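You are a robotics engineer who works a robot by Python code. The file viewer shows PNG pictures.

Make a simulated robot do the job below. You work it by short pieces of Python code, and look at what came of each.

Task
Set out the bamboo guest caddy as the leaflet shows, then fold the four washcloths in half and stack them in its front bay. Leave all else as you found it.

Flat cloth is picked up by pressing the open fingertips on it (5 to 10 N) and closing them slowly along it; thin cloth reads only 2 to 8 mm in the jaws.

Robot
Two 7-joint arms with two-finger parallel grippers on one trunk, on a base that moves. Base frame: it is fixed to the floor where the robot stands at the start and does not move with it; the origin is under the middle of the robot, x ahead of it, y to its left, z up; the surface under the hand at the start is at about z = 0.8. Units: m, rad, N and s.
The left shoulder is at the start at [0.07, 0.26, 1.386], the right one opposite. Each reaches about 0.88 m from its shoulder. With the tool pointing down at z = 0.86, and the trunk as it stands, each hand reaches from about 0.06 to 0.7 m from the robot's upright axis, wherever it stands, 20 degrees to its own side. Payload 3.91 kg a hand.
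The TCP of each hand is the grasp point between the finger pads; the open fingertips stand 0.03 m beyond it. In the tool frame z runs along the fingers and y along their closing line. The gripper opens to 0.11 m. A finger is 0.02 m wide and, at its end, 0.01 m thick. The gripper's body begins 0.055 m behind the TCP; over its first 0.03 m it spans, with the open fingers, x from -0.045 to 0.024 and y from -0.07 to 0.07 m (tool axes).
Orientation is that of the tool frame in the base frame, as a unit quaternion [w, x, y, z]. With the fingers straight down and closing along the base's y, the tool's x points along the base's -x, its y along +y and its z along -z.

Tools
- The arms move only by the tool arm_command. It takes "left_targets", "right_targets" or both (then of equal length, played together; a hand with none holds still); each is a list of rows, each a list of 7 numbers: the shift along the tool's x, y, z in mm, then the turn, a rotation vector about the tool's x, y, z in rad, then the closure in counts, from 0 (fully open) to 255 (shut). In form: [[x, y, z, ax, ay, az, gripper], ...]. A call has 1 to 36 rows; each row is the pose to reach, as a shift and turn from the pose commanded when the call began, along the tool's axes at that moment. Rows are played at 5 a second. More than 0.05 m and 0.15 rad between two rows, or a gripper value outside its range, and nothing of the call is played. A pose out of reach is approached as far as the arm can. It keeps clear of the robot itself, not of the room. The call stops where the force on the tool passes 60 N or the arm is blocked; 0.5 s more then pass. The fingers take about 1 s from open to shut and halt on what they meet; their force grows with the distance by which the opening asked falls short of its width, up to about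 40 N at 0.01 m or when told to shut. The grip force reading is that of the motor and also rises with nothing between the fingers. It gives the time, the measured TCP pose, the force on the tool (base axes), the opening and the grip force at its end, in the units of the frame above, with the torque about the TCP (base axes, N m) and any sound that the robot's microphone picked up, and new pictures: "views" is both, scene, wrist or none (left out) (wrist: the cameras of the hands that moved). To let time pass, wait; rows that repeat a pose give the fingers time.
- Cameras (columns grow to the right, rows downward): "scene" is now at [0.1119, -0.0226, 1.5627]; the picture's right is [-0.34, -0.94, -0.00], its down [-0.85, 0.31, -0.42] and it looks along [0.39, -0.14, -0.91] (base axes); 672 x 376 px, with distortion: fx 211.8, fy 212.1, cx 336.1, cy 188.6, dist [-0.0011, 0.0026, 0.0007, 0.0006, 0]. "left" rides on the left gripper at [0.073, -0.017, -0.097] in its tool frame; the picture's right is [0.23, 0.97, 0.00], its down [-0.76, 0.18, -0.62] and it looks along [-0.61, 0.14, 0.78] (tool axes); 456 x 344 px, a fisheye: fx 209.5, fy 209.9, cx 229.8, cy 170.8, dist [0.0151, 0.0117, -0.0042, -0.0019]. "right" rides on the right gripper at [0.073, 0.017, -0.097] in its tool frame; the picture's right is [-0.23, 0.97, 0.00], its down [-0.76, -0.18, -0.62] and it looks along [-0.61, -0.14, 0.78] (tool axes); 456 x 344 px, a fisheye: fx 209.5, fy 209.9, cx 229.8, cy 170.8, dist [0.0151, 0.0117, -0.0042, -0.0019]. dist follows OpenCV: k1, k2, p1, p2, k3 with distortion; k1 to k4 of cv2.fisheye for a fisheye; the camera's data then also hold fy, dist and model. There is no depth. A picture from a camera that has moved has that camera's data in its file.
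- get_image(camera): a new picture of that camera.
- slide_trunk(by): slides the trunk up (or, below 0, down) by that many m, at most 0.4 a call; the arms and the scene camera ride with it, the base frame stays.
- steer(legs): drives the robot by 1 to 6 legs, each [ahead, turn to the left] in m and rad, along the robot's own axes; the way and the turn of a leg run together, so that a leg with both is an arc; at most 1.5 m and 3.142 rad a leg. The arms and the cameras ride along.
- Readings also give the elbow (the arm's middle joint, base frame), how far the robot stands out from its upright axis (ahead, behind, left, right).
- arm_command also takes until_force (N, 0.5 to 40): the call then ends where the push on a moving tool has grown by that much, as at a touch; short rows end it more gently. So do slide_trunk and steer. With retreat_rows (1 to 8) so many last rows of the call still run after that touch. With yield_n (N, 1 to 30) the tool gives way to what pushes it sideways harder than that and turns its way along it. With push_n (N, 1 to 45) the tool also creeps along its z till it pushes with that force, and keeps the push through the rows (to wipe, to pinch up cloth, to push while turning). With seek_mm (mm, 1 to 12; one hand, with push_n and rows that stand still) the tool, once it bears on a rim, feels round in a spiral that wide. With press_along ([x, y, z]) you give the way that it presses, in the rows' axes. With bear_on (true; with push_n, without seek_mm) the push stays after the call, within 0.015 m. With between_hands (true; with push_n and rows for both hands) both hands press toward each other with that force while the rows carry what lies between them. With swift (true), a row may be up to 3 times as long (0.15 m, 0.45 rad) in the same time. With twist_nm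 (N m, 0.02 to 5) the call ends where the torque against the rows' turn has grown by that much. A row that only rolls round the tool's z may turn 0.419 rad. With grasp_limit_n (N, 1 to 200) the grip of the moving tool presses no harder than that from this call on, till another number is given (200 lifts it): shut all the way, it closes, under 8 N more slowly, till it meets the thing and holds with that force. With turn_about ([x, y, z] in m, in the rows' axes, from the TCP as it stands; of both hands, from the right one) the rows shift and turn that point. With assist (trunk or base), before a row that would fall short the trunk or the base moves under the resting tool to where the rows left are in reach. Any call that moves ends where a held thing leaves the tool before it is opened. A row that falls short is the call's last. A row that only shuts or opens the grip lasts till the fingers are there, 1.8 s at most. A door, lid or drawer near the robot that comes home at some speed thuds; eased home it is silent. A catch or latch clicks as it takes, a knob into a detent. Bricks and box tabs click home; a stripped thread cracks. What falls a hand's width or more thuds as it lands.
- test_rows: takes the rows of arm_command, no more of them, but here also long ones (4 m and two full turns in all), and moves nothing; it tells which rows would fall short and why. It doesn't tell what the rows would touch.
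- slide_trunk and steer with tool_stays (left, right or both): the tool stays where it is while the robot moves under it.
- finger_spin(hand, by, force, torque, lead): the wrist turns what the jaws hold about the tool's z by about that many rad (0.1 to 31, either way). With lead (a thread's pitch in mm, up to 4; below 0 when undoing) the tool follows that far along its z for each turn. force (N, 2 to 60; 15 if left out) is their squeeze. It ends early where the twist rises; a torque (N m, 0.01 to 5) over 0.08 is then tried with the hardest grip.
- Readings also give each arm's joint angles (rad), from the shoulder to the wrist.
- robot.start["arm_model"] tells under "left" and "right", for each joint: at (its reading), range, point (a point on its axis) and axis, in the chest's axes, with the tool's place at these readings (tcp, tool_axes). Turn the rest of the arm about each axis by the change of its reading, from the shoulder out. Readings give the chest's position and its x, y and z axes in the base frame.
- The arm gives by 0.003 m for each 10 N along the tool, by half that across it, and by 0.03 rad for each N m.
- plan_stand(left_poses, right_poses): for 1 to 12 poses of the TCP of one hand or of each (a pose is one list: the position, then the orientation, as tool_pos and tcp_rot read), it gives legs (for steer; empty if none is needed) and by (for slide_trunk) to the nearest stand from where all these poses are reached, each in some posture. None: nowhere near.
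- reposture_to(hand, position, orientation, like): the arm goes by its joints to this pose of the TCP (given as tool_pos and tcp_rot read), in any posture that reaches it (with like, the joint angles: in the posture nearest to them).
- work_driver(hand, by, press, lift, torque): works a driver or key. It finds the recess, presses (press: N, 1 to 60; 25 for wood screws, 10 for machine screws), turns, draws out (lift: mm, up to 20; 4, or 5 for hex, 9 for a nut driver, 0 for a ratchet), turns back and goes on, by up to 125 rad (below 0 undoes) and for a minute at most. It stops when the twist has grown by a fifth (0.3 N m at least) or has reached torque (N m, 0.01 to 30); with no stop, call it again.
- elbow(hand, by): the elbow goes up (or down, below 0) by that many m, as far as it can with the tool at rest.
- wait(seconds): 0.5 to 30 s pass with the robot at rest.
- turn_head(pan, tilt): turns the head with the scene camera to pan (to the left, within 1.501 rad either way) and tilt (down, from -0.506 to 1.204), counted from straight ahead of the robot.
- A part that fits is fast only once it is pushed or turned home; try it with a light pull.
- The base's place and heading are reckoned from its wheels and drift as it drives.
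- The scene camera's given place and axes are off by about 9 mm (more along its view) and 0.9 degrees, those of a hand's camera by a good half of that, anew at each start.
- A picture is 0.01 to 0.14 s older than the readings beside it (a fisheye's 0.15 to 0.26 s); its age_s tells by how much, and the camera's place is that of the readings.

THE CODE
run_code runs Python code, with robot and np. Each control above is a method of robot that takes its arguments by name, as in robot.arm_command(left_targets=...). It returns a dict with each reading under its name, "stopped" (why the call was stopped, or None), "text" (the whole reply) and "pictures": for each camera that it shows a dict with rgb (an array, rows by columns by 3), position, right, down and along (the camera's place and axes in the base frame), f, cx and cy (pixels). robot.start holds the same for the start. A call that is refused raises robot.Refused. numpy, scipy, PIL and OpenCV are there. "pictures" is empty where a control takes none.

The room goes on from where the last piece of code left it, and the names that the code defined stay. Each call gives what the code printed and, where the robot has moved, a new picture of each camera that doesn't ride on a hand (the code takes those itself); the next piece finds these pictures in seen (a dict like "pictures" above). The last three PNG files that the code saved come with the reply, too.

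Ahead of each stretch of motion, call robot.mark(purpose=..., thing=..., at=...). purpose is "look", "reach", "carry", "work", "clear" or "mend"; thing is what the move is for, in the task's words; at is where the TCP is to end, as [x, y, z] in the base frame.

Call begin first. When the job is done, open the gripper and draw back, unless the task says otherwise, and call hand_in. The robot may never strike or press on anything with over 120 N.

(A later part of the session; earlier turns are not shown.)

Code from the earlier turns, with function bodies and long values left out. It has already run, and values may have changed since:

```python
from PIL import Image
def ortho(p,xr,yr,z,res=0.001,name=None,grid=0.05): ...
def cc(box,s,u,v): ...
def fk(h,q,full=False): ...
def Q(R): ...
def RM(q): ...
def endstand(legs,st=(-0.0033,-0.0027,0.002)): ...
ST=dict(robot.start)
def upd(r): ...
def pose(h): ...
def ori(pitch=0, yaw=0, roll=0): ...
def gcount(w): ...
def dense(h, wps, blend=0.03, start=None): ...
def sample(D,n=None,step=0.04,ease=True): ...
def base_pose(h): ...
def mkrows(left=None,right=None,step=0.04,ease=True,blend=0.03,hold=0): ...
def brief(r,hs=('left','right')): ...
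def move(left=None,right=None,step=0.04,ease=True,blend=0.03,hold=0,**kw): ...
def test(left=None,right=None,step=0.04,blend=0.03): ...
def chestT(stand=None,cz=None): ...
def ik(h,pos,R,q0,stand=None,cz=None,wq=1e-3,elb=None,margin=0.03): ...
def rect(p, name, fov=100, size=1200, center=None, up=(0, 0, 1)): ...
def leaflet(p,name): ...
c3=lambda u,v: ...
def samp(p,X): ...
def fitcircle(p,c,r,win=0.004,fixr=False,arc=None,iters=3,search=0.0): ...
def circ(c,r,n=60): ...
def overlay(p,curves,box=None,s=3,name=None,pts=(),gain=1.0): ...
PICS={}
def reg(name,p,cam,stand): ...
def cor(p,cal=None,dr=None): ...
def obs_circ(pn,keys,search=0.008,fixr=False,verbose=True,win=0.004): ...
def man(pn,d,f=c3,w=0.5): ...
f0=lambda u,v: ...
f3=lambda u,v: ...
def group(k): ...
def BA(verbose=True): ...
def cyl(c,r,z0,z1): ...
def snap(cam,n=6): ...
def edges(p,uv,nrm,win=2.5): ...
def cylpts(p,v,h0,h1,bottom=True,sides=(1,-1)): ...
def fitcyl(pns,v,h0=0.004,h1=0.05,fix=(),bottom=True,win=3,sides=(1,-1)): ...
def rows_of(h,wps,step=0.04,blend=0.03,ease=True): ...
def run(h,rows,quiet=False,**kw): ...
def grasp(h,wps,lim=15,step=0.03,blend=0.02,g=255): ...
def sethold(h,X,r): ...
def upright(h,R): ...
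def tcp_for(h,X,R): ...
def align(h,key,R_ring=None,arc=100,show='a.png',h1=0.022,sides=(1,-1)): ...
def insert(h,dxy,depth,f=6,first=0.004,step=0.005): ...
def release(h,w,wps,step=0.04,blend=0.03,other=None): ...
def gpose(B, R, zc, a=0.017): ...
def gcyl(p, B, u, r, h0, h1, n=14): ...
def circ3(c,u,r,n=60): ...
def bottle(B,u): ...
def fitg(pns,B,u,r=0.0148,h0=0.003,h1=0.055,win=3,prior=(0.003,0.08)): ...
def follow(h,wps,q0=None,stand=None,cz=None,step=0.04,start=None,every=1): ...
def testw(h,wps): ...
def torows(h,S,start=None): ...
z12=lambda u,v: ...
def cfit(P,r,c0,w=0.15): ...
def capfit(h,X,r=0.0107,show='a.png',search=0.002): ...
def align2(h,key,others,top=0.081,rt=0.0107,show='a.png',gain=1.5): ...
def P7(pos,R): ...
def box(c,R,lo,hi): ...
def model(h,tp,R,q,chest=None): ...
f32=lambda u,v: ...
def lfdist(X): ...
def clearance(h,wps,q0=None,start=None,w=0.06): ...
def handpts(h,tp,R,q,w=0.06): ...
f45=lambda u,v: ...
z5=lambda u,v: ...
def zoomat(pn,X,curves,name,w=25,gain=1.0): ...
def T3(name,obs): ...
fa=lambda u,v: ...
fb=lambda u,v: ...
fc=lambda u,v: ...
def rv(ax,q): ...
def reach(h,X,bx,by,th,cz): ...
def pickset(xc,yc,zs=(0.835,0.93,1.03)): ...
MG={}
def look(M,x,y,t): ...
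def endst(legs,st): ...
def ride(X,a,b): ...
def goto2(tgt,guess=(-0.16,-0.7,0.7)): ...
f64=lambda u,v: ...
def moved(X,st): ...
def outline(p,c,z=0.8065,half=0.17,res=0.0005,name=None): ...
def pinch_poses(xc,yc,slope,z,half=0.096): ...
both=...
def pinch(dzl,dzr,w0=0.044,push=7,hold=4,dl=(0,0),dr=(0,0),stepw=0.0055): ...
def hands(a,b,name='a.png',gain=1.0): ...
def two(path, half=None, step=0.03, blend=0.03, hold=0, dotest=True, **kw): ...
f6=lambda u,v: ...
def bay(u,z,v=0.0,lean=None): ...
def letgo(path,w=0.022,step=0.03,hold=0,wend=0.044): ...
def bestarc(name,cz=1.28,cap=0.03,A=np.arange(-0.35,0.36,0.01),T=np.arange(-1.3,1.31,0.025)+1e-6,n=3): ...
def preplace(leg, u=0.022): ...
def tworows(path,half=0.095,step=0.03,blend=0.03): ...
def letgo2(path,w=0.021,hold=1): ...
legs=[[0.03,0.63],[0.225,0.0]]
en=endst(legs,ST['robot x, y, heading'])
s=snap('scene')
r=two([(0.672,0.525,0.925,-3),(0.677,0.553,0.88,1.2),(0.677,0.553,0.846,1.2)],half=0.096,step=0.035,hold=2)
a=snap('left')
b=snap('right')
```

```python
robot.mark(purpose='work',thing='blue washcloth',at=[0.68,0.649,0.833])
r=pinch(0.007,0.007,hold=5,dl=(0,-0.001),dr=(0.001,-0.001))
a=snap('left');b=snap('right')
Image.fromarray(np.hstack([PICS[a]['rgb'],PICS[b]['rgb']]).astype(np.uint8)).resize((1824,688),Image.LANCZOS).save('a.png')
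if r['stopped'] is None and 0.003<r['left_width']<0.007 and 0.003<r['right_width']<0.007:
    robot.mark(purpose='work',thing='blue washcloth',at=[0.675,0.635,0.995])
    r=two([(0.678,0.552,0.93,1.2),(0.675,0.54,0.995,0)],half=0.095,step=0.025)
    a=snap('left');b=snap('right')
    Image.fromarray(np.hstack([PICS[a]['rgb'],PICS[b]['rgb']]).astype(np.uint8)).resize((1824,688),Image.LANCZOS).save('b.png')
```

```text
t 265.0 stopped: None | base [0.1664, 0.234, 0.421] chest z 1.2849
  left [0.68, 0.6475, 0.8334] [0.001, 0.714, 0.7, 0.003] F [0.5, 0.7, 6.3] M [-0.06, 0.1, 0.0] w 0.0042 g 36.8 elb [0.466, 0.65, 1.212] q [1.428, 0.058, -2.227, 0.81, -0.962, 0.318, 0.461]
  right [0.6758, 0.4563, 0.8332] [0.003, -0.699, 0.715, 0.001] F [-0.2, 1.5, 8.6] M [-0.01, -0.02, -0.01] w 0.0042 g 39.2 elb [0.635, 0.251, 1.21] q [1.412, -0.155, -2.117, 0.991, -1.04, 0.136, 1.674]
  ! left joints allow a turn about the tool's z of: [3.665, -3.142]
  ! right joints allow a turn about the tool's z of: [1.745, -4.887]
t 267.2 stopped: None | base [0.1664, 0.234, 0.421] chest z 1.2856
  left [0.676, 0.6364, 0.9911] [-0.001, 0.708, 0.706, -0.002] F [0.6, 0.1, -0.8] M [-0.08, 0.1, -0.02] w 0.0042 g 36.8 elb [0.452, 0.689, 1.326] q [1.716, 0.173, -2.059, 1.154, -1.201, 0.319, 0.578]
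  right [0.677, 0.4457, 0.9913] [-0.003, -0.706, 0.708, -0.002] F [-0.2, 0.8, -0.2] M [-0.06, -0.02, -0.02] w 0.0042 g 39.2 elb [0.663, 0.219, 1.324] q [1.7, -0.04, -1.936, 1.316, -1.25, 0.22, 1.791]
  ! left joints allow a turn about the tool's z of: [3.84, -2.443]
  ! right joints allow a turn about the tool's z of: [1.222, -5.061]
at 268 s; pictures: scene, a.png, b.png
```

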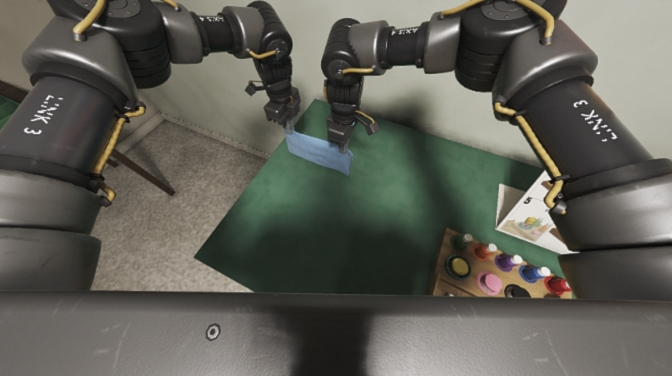

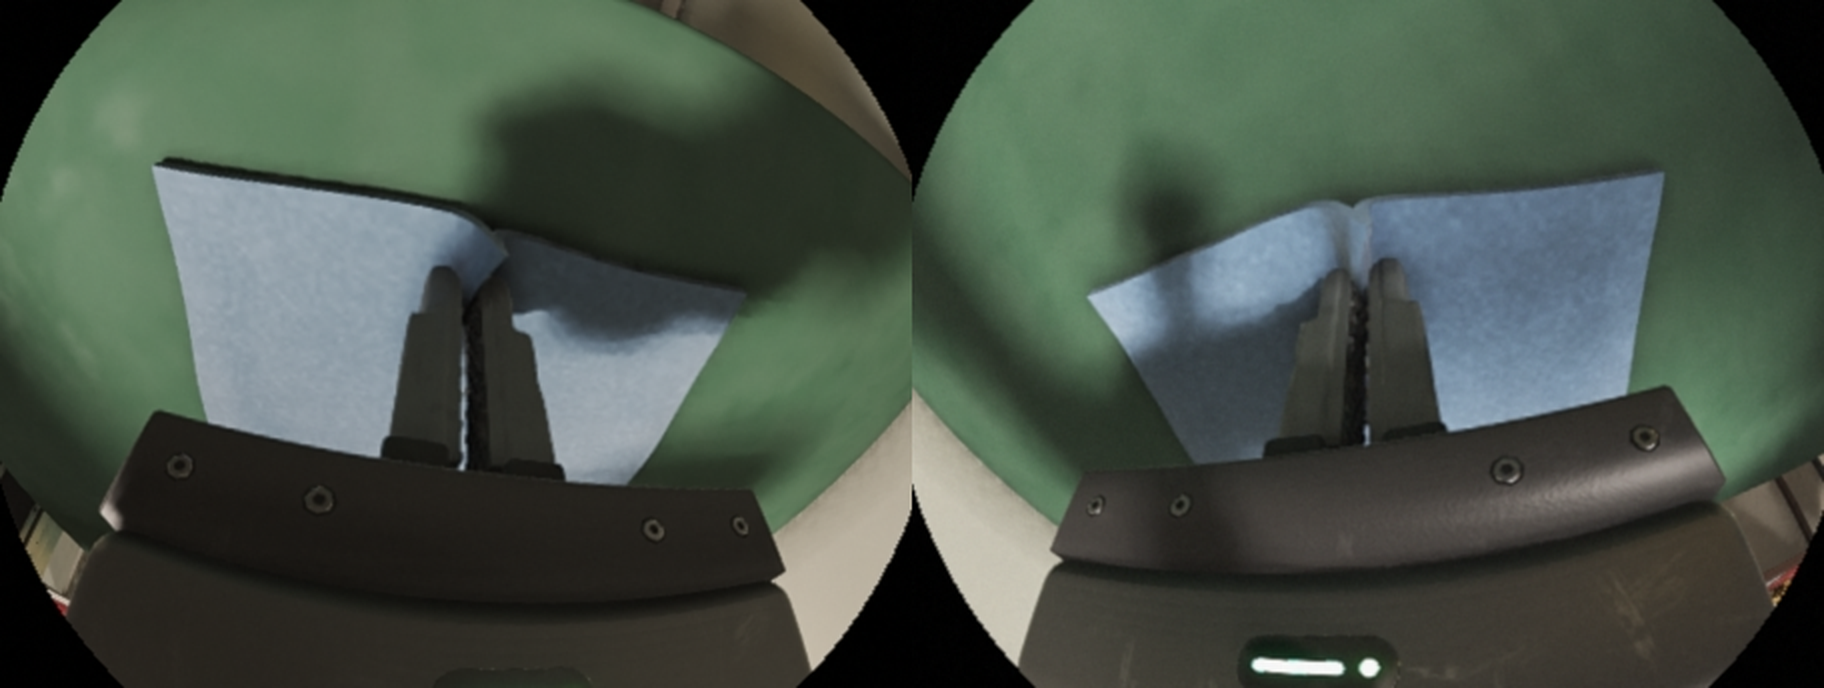

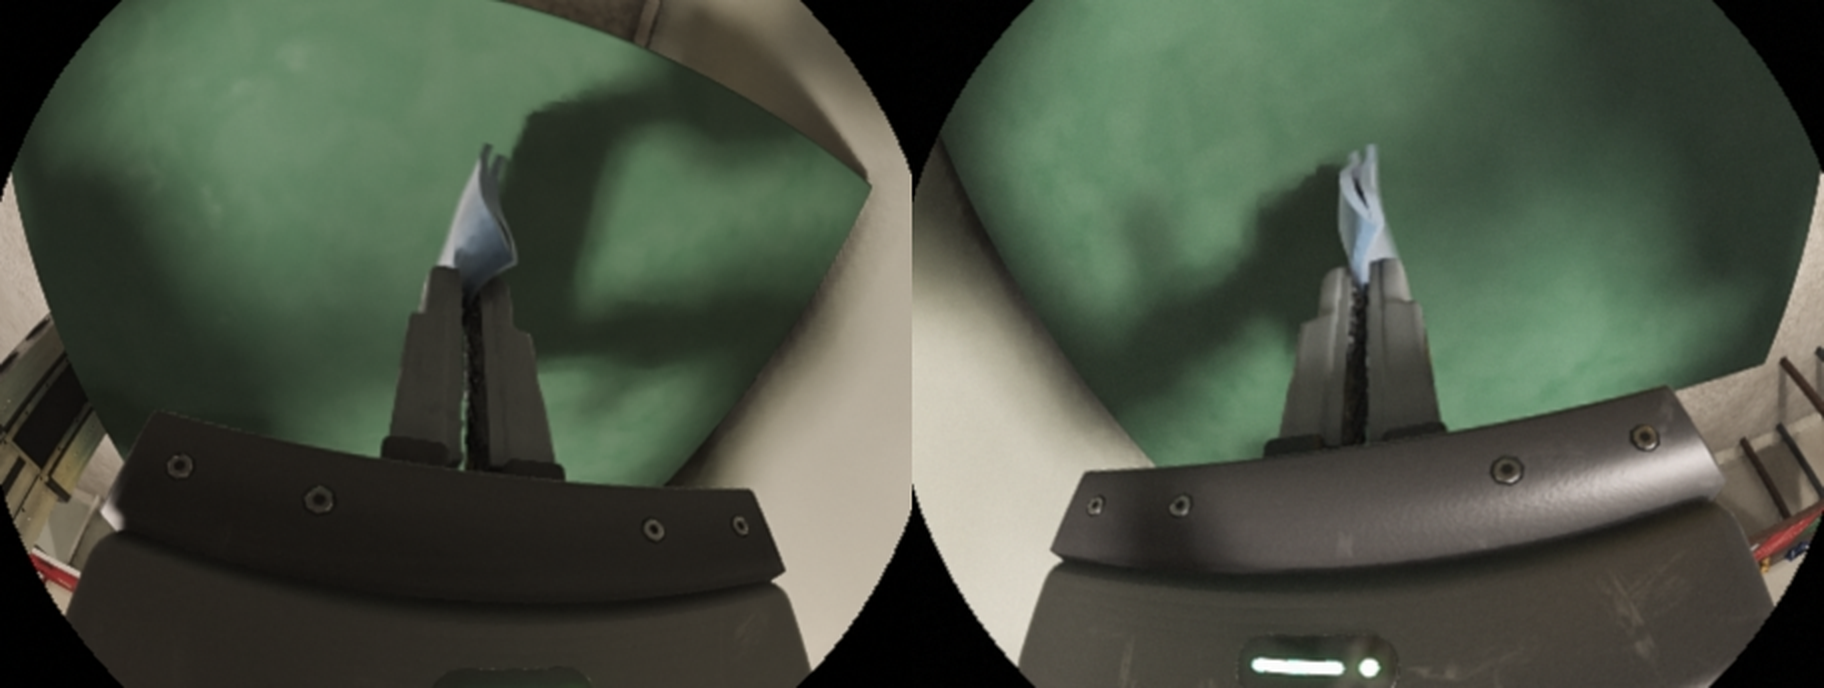

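```python
def preplace(legs,u=0.022):
    st=np.array(ST['robot x, y, heading']); en=endst(legs,st); b_=bay(u,1.0)
    c,s=np.cos(en[2]),np.sin(en[2]); d=np.array(b_[:2])-en[:2]; loc=np.array([c*d[0]+s*d[1],-s*d[0]+c*d[1]])
    c,s=np.cos(st[2]),np.sin(st[2]); p=st[:2]+np.array([c*loc[0]-s*loc[1],s*loc[0]+c*loc[1]])
    return p[0],p[1],b_[3]-np.degrees(st[2]-en[2])
legs=[[-0.22,0.0],[-0.03,-0.63]]
px,py,ps=preplace(legs,0.135); en=endst(legs,ST['robot x, y, heading']); print(px,py,ps,en,look(MG['bay',1.28],en[:1],en[1:2],en[2:]))
robot.mark(purpose='carry',thing='blue washcloth',at=[0.433,0.001,1.05])
path=[(0.675+(px-0.675)*f,0.54+(py-0.54)*f,0.995+0.055*min(1,f*1.5),ps*f) for f in (0.25,0.5,0.75,1.0)]
r=two(path,half=0.095,step=0.03,blend=0.03)
if r is not None and r['stopped'] is None:
    r=upd(robot.steer(legs=legs)); brief(r)
    a=snap('left');b=snap('right');s=snap('scene')
    both(a,b,(0.38,-0.09),'a.png',z=0.842,half=0.2)
    Image.fromarray(np.hstack([PICS[a]['rgb'],PICS[b]['rgb']]).astype(np.uint8)).resize((1824,688),Image.LANCZOS).save('b.png')
```

```text
0.7028476763059242 0.334880081512499 -33.49521258574232 [-0.06373048  0.14097005 -0.209     ] [0.025]
t 270.1 stopped: None | base [0.1664, 0.234, 0.421] chest z 1.2847
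  left [0.6504, 0.4137, 1.0505] [0.001, 0.473, 0.881, -0.002] F [0.4, 0.4, -0.5] M [-0.07, 0.06, -0.11] w 0.0039 g 36.2 elb [0.485, 0.579, 1.376] q [1.847, -0.122, -1.915, 1.421, -1.234, 0.328, 1.717]
  right [0.7554, 0.2569, 1.0498] [0.0, 0.883, -0.47, -0.001] F [0.0, 0.4, -0.4] M [-0.04, 0.02, -0.12] w 0.0039 g 38.1 elb [0.705, 0.034, 1.386] q [1.902, 0.456, -2.04, 1.712, -1.215, 0.251, 1.061]
  ! left joints allow a turn about the tool's z of: [3.84, -1.396]
  ! right joints allow a turn about the tool's z of: [1.92, -4.189]
t 274.0 stopped: None | base [-0.0557, 0.1409, -0.216] chest z 1.2848
  left [0.4375, -0.0009, 1.0506] [0.001, 0.727, 0.687, -0.001] F [0.5, -0.2, -0.6] M [0.0, 0.08, 0.11] w 0.0042 g 36.5 elb [0.404, 0.231, 1.376] q [1.847, -0.122, -1.913, 1.422, -1.234, 0.326, 1.716]
  right [0.4273, -0.1902, 1.0499] [0.001, -0.688, 0.725, 0.0] F [0.1, 0.5, -0.2] M [-0.04, 0.03, 0.11] w 0.0039 g 38.6 elb [0.254, -0.338, 1.386] q [1.901, 0.459, -2.039, 1.714, -1.215, 0.248, 1.065]
at 275 s; pictures: scene, a.png, b.png
```

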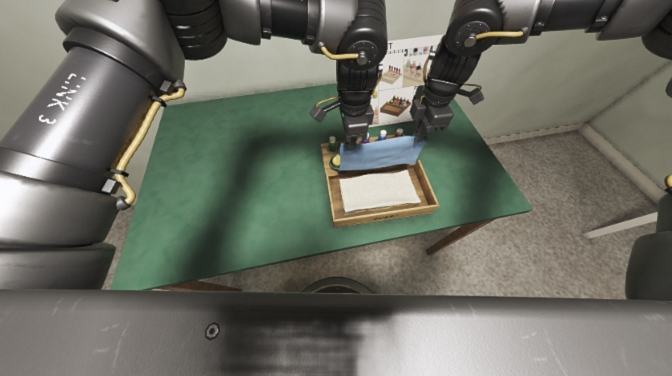

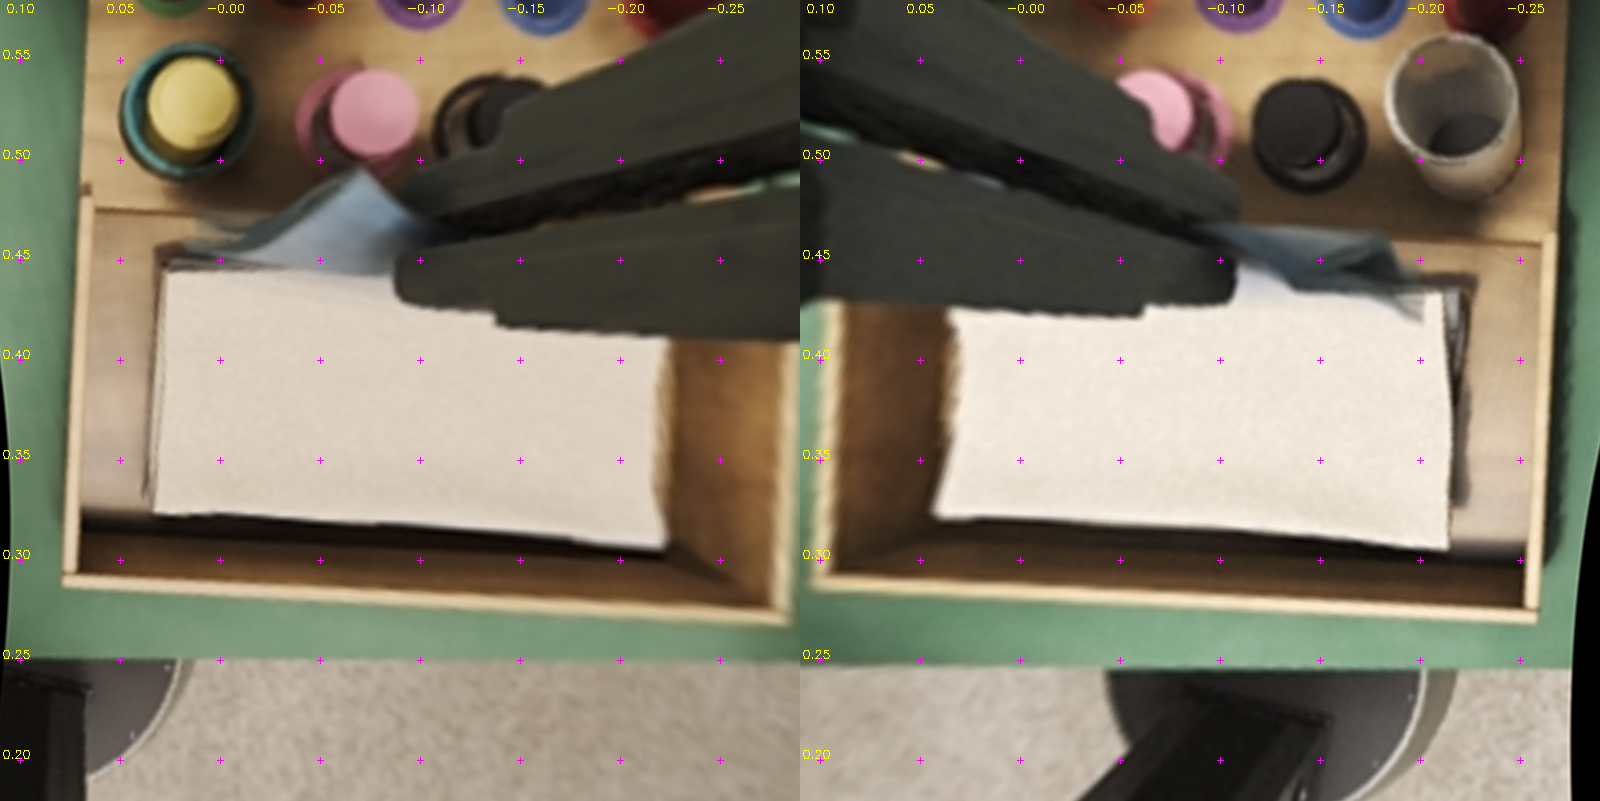

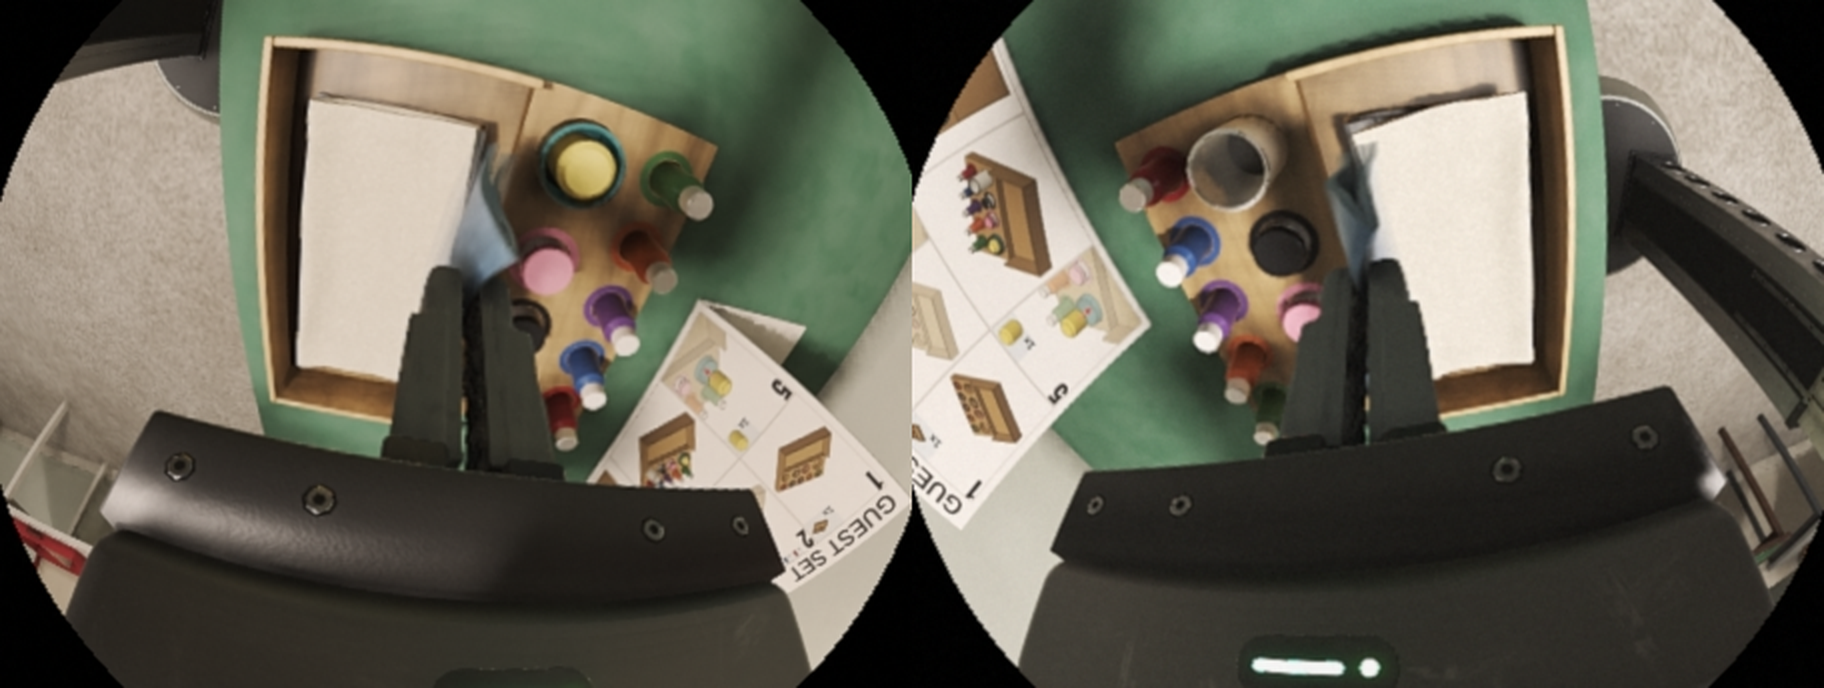

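```python
path=[bay(0.146,1.02),bay(0.145,0.997),bay(0.131,0.976),bay(0.085,0.929),bay(0.056,0.898),bay(0.045,0.884)]
rw=tworows(path+[bay(0.029,0.9),bay(0.027,0.92),bay(0.04,1.0)],step=0.025,blend=0.005); t=robot.test_rows(**rw); print(t['text'])
if 'every row' in t['text']:
    robot.mark(purpose='carry',thing='blue washcloth',at=[0.343,0.005,0.884])
    r=two(path,half=0.095,step=0.014,blend=0.015,hold=1)
    a=snap('left');b=snap('right')
    both(a,b,(0.38,-0.09),'a.png',z=0.854,half=0.2)
    Image.fromarray(np.hstack([PICS[a]['rgb'],PICS[b]['rgb']]).astype(np.uint8)).resize((1824,688),Image.LANCZOS).save('b.png')
```

```text
every row is in reach
t 279.4 stopped: None | base [-0.0557, 0.1409, -0.216] chest z 1.2863
  left [0.3437, 0.0056, 0.8844] [-0.001, 0.724, 0.69, -0.001] F [0.7, 0.1, 0.0] M [-0.02, 0.07, 0.1] w 0.0042 g 36.8 elb [0.404, 0.207, 1.254] q [1.52, -0.188, -2.028, 1.56, -1.122, -0.045, 1.922]
  right [0.3349, -0.184, 0.884] [0.001, -0.69, 0.724, 0.001] F [0.0, 0.7, 0.4] M [-0.06, -0.02, 0.1] w 0.0039 g 38.0 elb [0.25, -0.365, 1.272] q [1.576, 0.534, -2.129, 1.916, -1.038, -0.176, 1.159]
  ! left joints allow a turn about the tool's z of: [5.061, -1.222]
  ! right joints allow a turn about the tool's z of: [1.92, -4.189]
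at 279 s; pictures: scene, a.png, b.png
```

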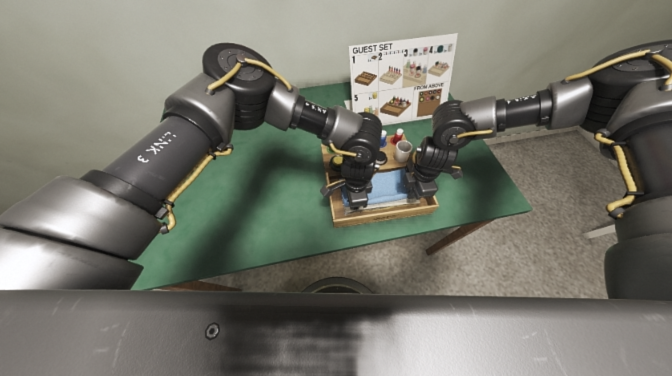

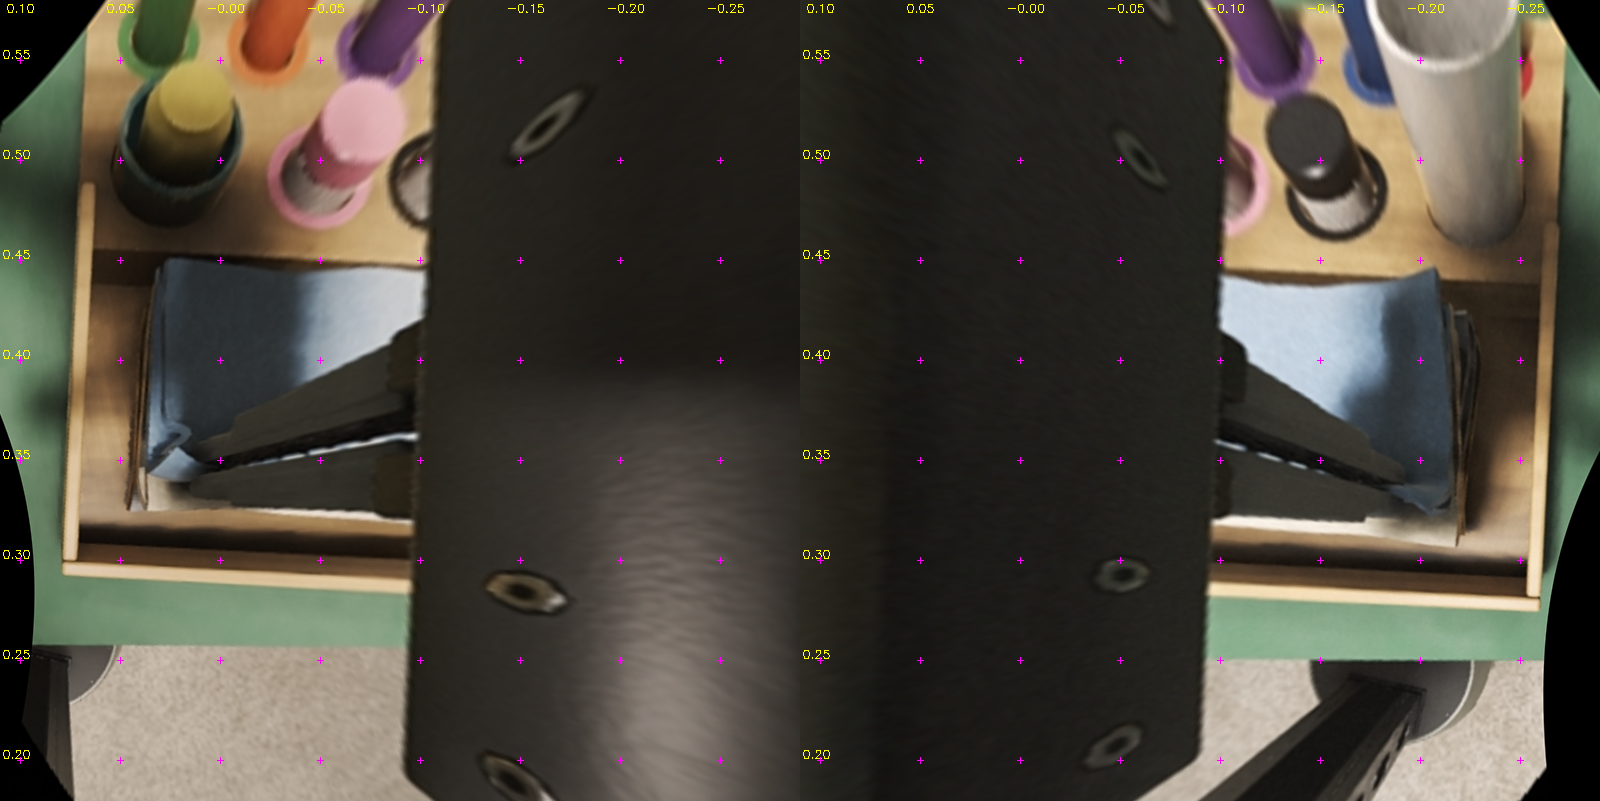

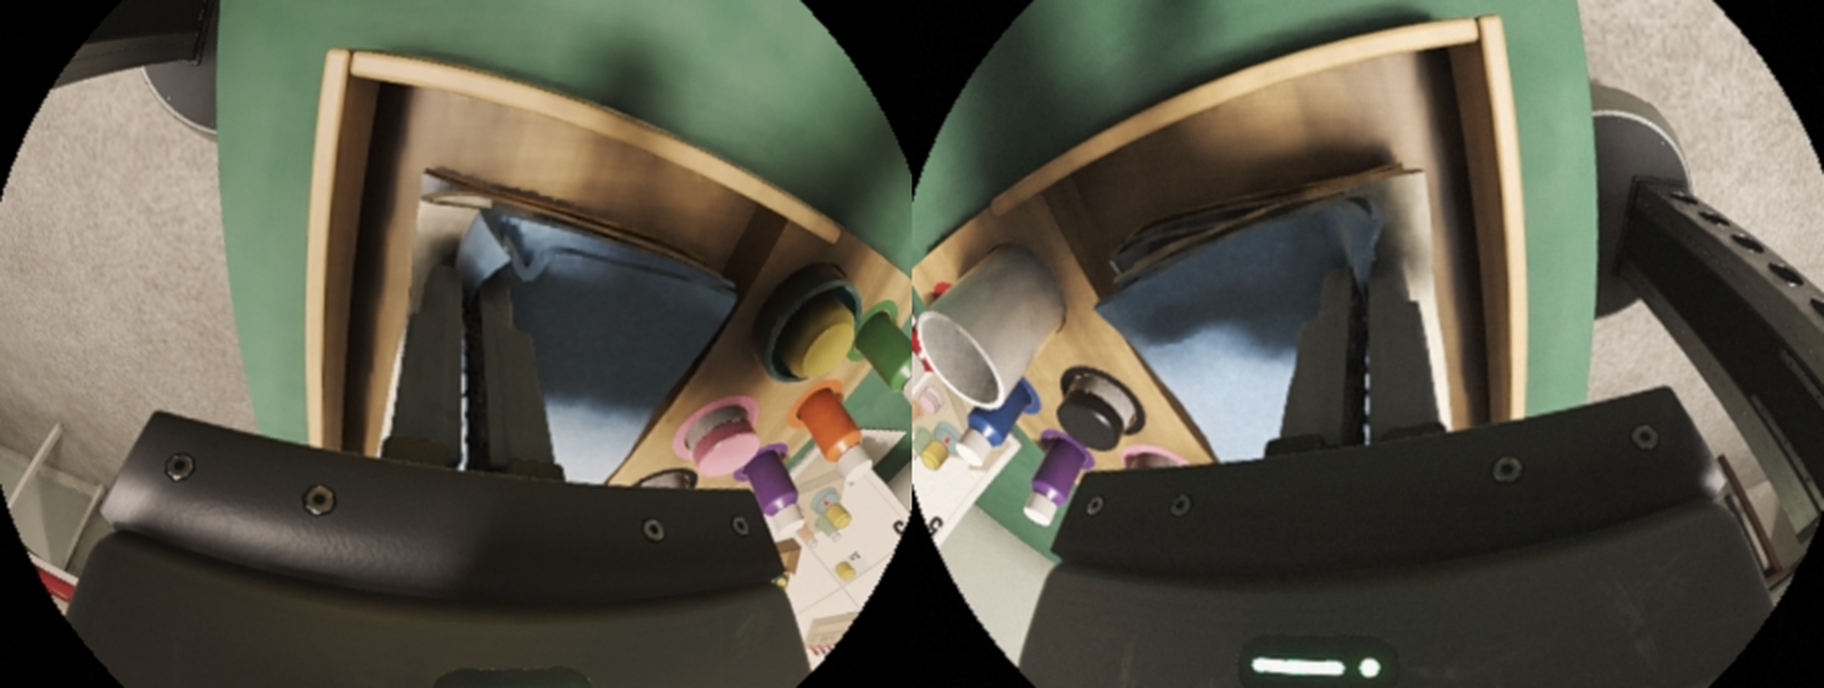

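```python
robot.mark(purpose='clear',thing='blue washcloth',at=[0.345,0.005,1.02])
r=letgo2([(0.004,0,0.021),(0.009,0.001,0.021),(0.015,0.010,0.021),(0.018,0.034,0.021),(0.014,0.07,0.036),(0.006,0.105,0.055),(0.0,0.135,0.075)],hold=2)
a=snap('left');b=snap('right')
both(a,b,(0.38,-0.09),'a.png',z=0.856,half=0.2)
Image.fromarray(np.hstack([PICS[a]['rgb'],PICS[b]['rgb']]).astype(np.uint8)).resize((1824,688),Image.LANCZOS).save('b.png')
```

```text
t 281.7 stopped: None | base [-0.0556, 0.1409, -0.216] chest z 1.2855
  left [0.3436, 0.0061, 1.0189] [0.001, 0.724, 0.69, 0.0] F [0.4, 0.1, -0.6] M [-0.02, 0.07, 0.0] w 0.0749 g 0.0 elb [0.403, 0.221, 1.367] q [1.817, -0.147, -1.887, 1.751, -1.18, 0.176, 2.066]
  right [0.3356, -0.1834, 1.0191] [0.001, -0.69, 0.724, -0.001] F [0.1, 0.3, 0.0] M [-0.03, 0.02, 0.0] w 0.0749 g 0.0 elb [0.229, -0.374, 1.373] q [1.881, 0.578, -2.053, 2.103, -1.175, 0.07, 1.306]
  ! left joints allow a turn about the tool's z of: [4.189, -0.873]
  ! right joints allow a turn about the tool's z of: [1.571, -4.363]
at 282 s; pictures: scene, a.png, b.png
```

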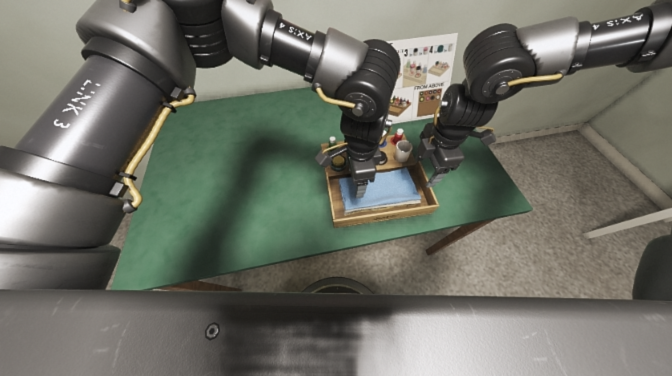

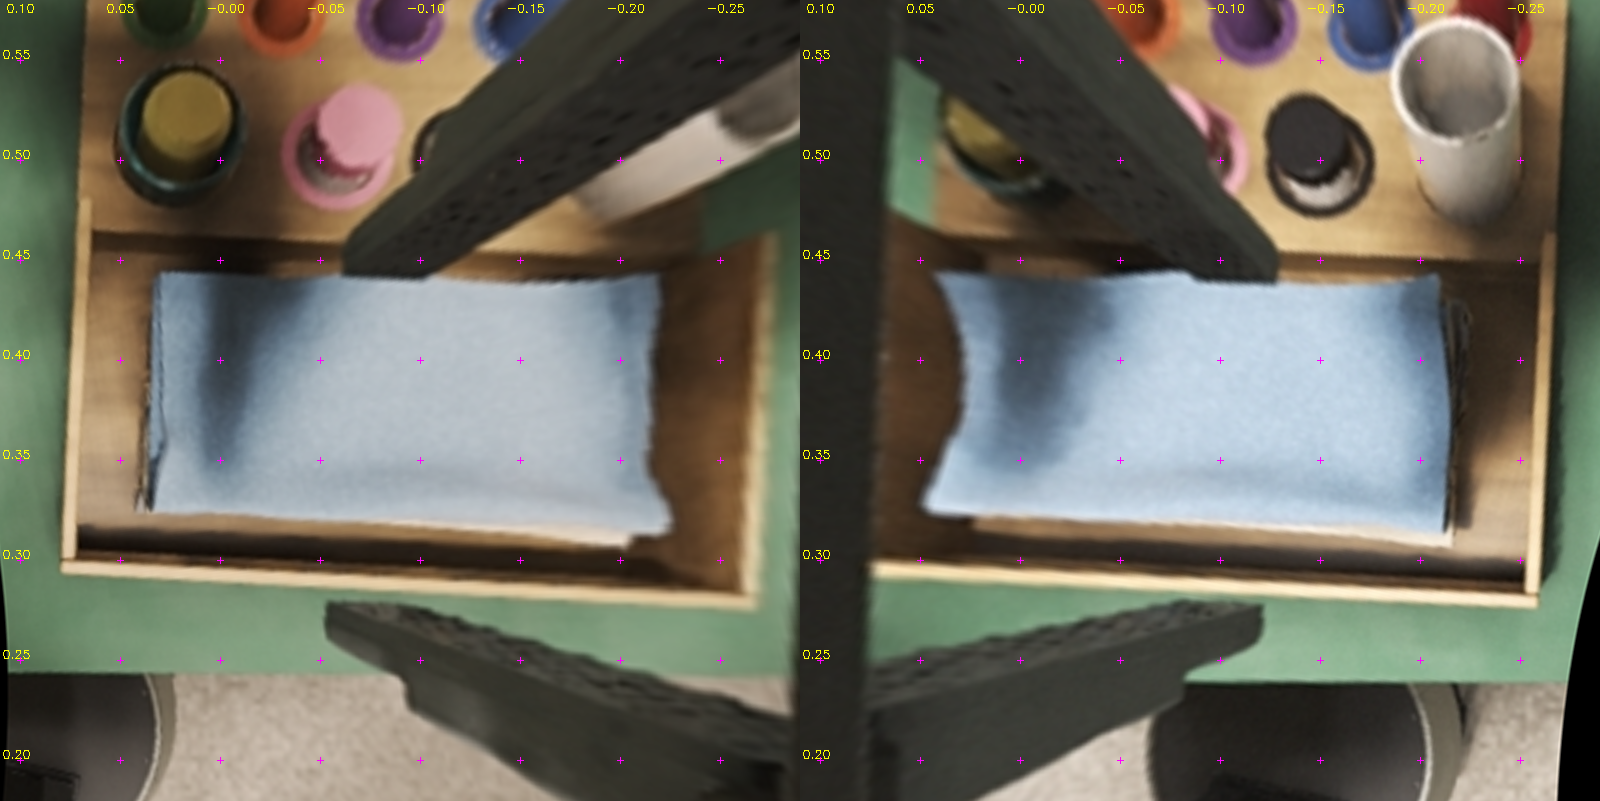

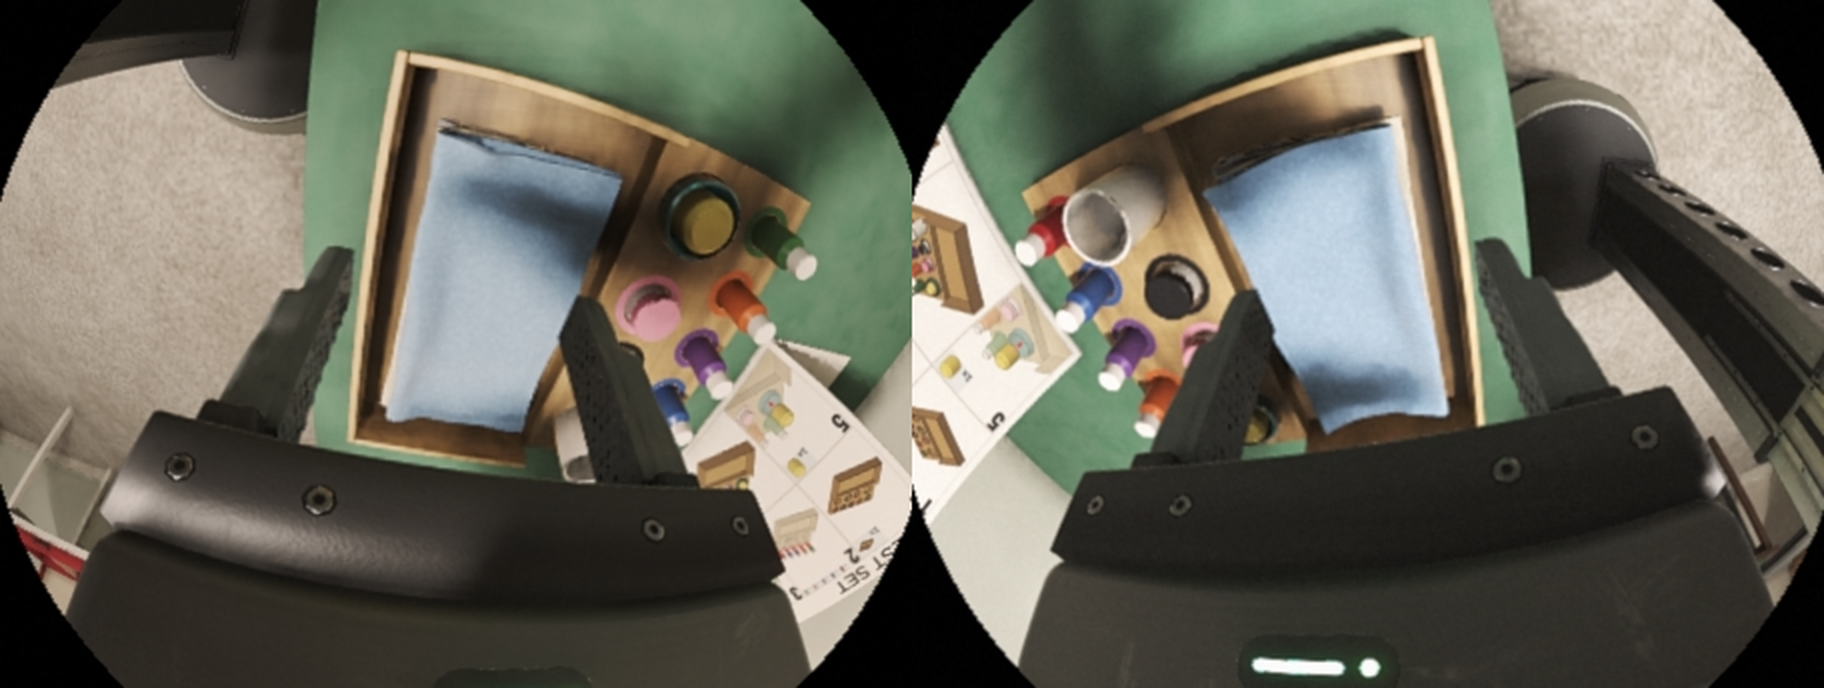

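```python
a=snap('left',10);b=snap('right',10);s=snap('scene',10)
def z_(n,box,s_): 
    im=Image.fromarray(PICS[n]['rgb']).crop(box); return np.array(im.resize((im.width*s_,im.height*s_),Image.LANCZOS))
Image.fromarray(np.hstack([z_(a,(200,45,330,125),6),z_(b,(130,45,260,125),6)])).save('a.png')
Image.fromarray(np.hstack([z_(a,(175,170,305,250),6),z_(b,(165,165,295,245),6)])).save('b.png')
Image.fromarray(z_(s,(310,20,480,240),5)).save('c.png')
```

```text
at 282 s; pictures: a.png, b.png, c.png
```

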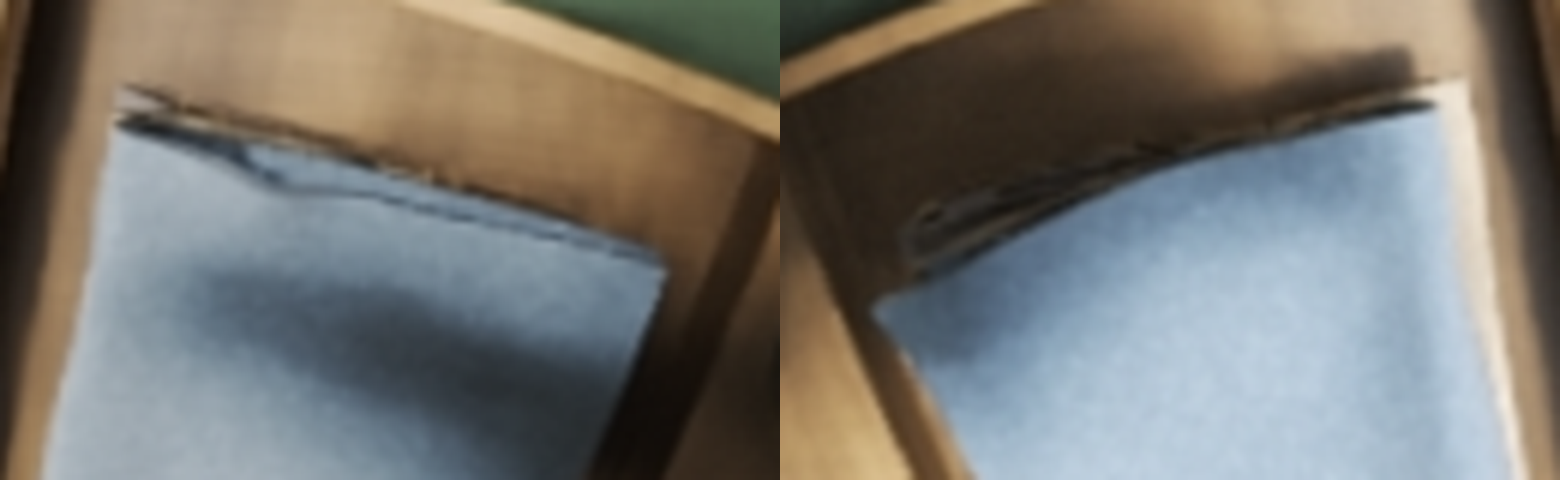

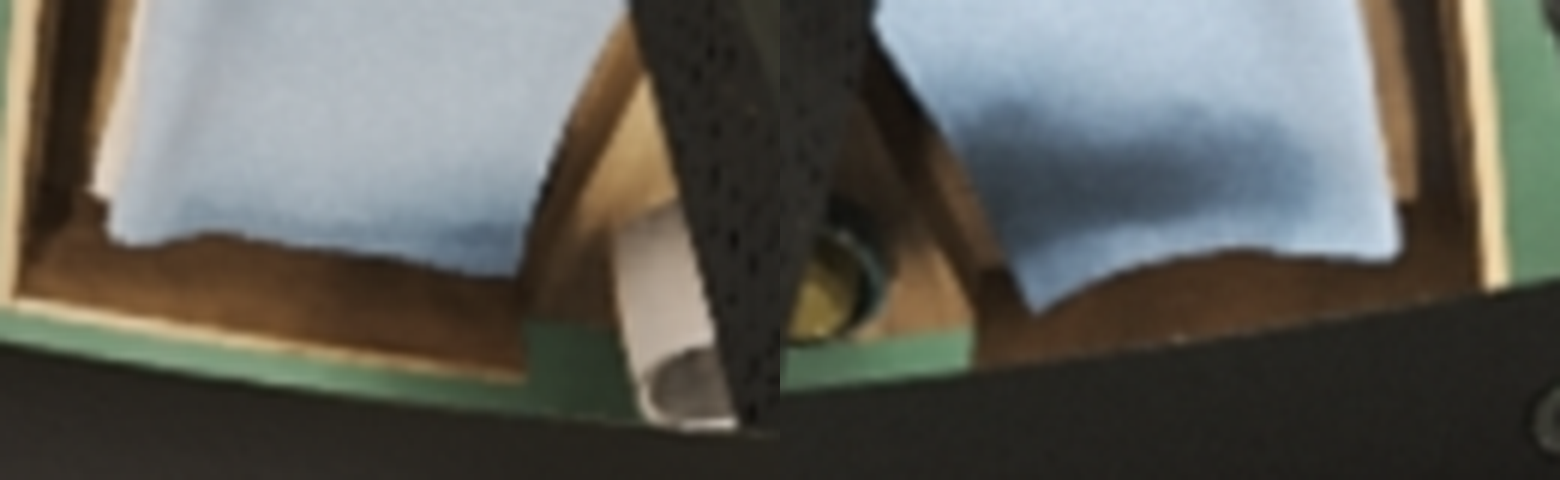

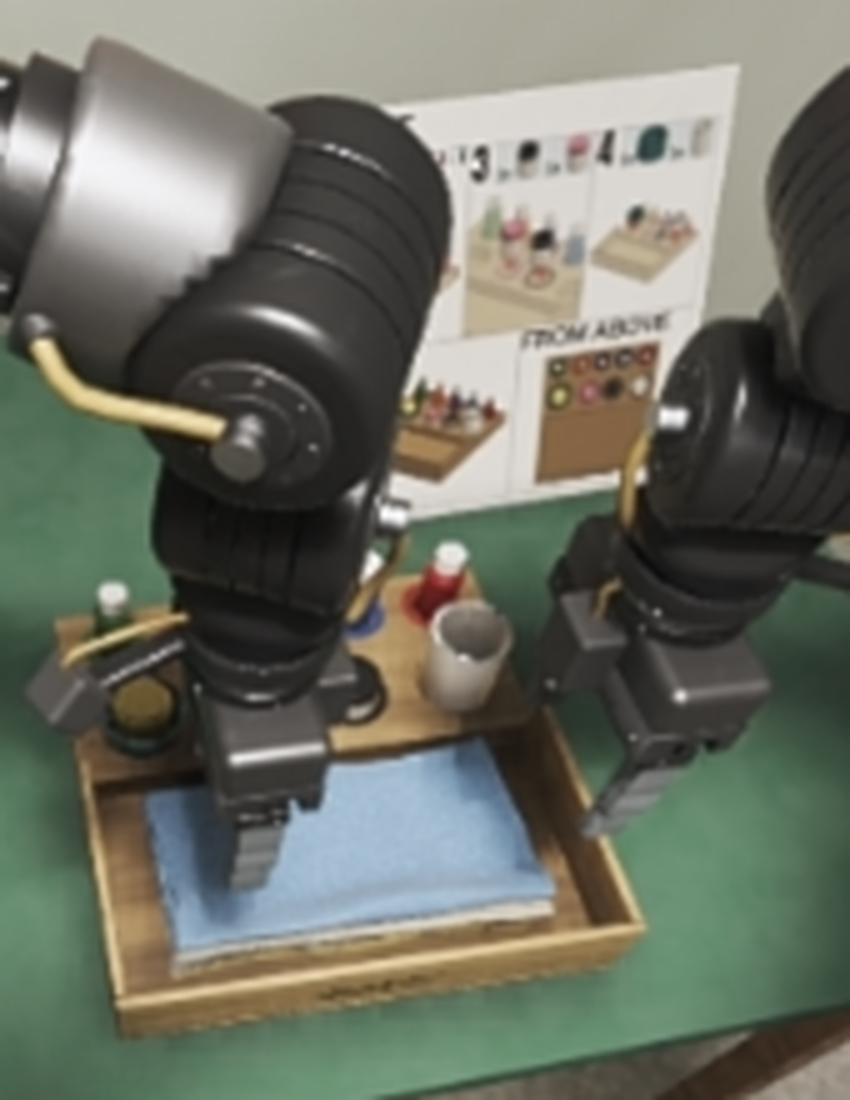

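```python
_,Rl_=pose('left');_,Rr_=pose('right')
wl=[(np.array([0.33,0.15,1.07]),Rl_,0)]; wr=[(np.array([0.27,-0.27,1.07]),Rr_,0)]
rows=mkrows(wl,wr,0.035,True,0.03,0); t=robot.test_rows(**rows); print(t['text'])
if 'every row' in t['text']:
    robot.mark(purpose='clear',thing='bamboo guest caddy',at=[0.33,0.15,1.07])
    r=move(wl,wr,step=0.035)
    s=snap('scene',10)
    Image.fromarray(z_(s,(310,20,480,240),5)).save('c.png')
    a=snap('left');b=snap('right')
    Image.fromarray(np.hstack([PICS[a]['rgb'],PICS[b]['rgb']]).astype(np.uint8)).resize((1824,688),Image.LANCZOS).save('b.png')
```

```text
every row is in reach
t 283.4 stopped: None | base [-0.0556, 0.1409, -0.216] chest z 1.2844
  left [0.329, 0.1497, 1.0704] [0.001, 0.724, 0.69, 0.002] F [0.6, -0.1, -0.5] M [0.01, 0.09, 0.0] w 0.1074 g 0.1 elb [0.425, 0.352, 1.412] q [1.936, 0.206, -1.817, 2.272, -1.216, 0.166, 2.224]
  right [0.2696, -0.2698, 1.0699] [0.0, -0.69, 0.724, -0.002] F [0.1, 0.3, -0.1] M [-0.02, 0.02, 0.0] w 0.1076 g 0.0 elb [0.125, -0.448, 1.393] q [2.059, 0.894, -2.063, 2.288, -1.3, 0.157, 1.171]
  ! left joints allow a turn about the tool's z of: [5.236, -0.698]
  ! right joints allow a turn about the tool's z of: [1.745, -4.014]
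at 283 s; pictures: scene, c.png, b.png
```

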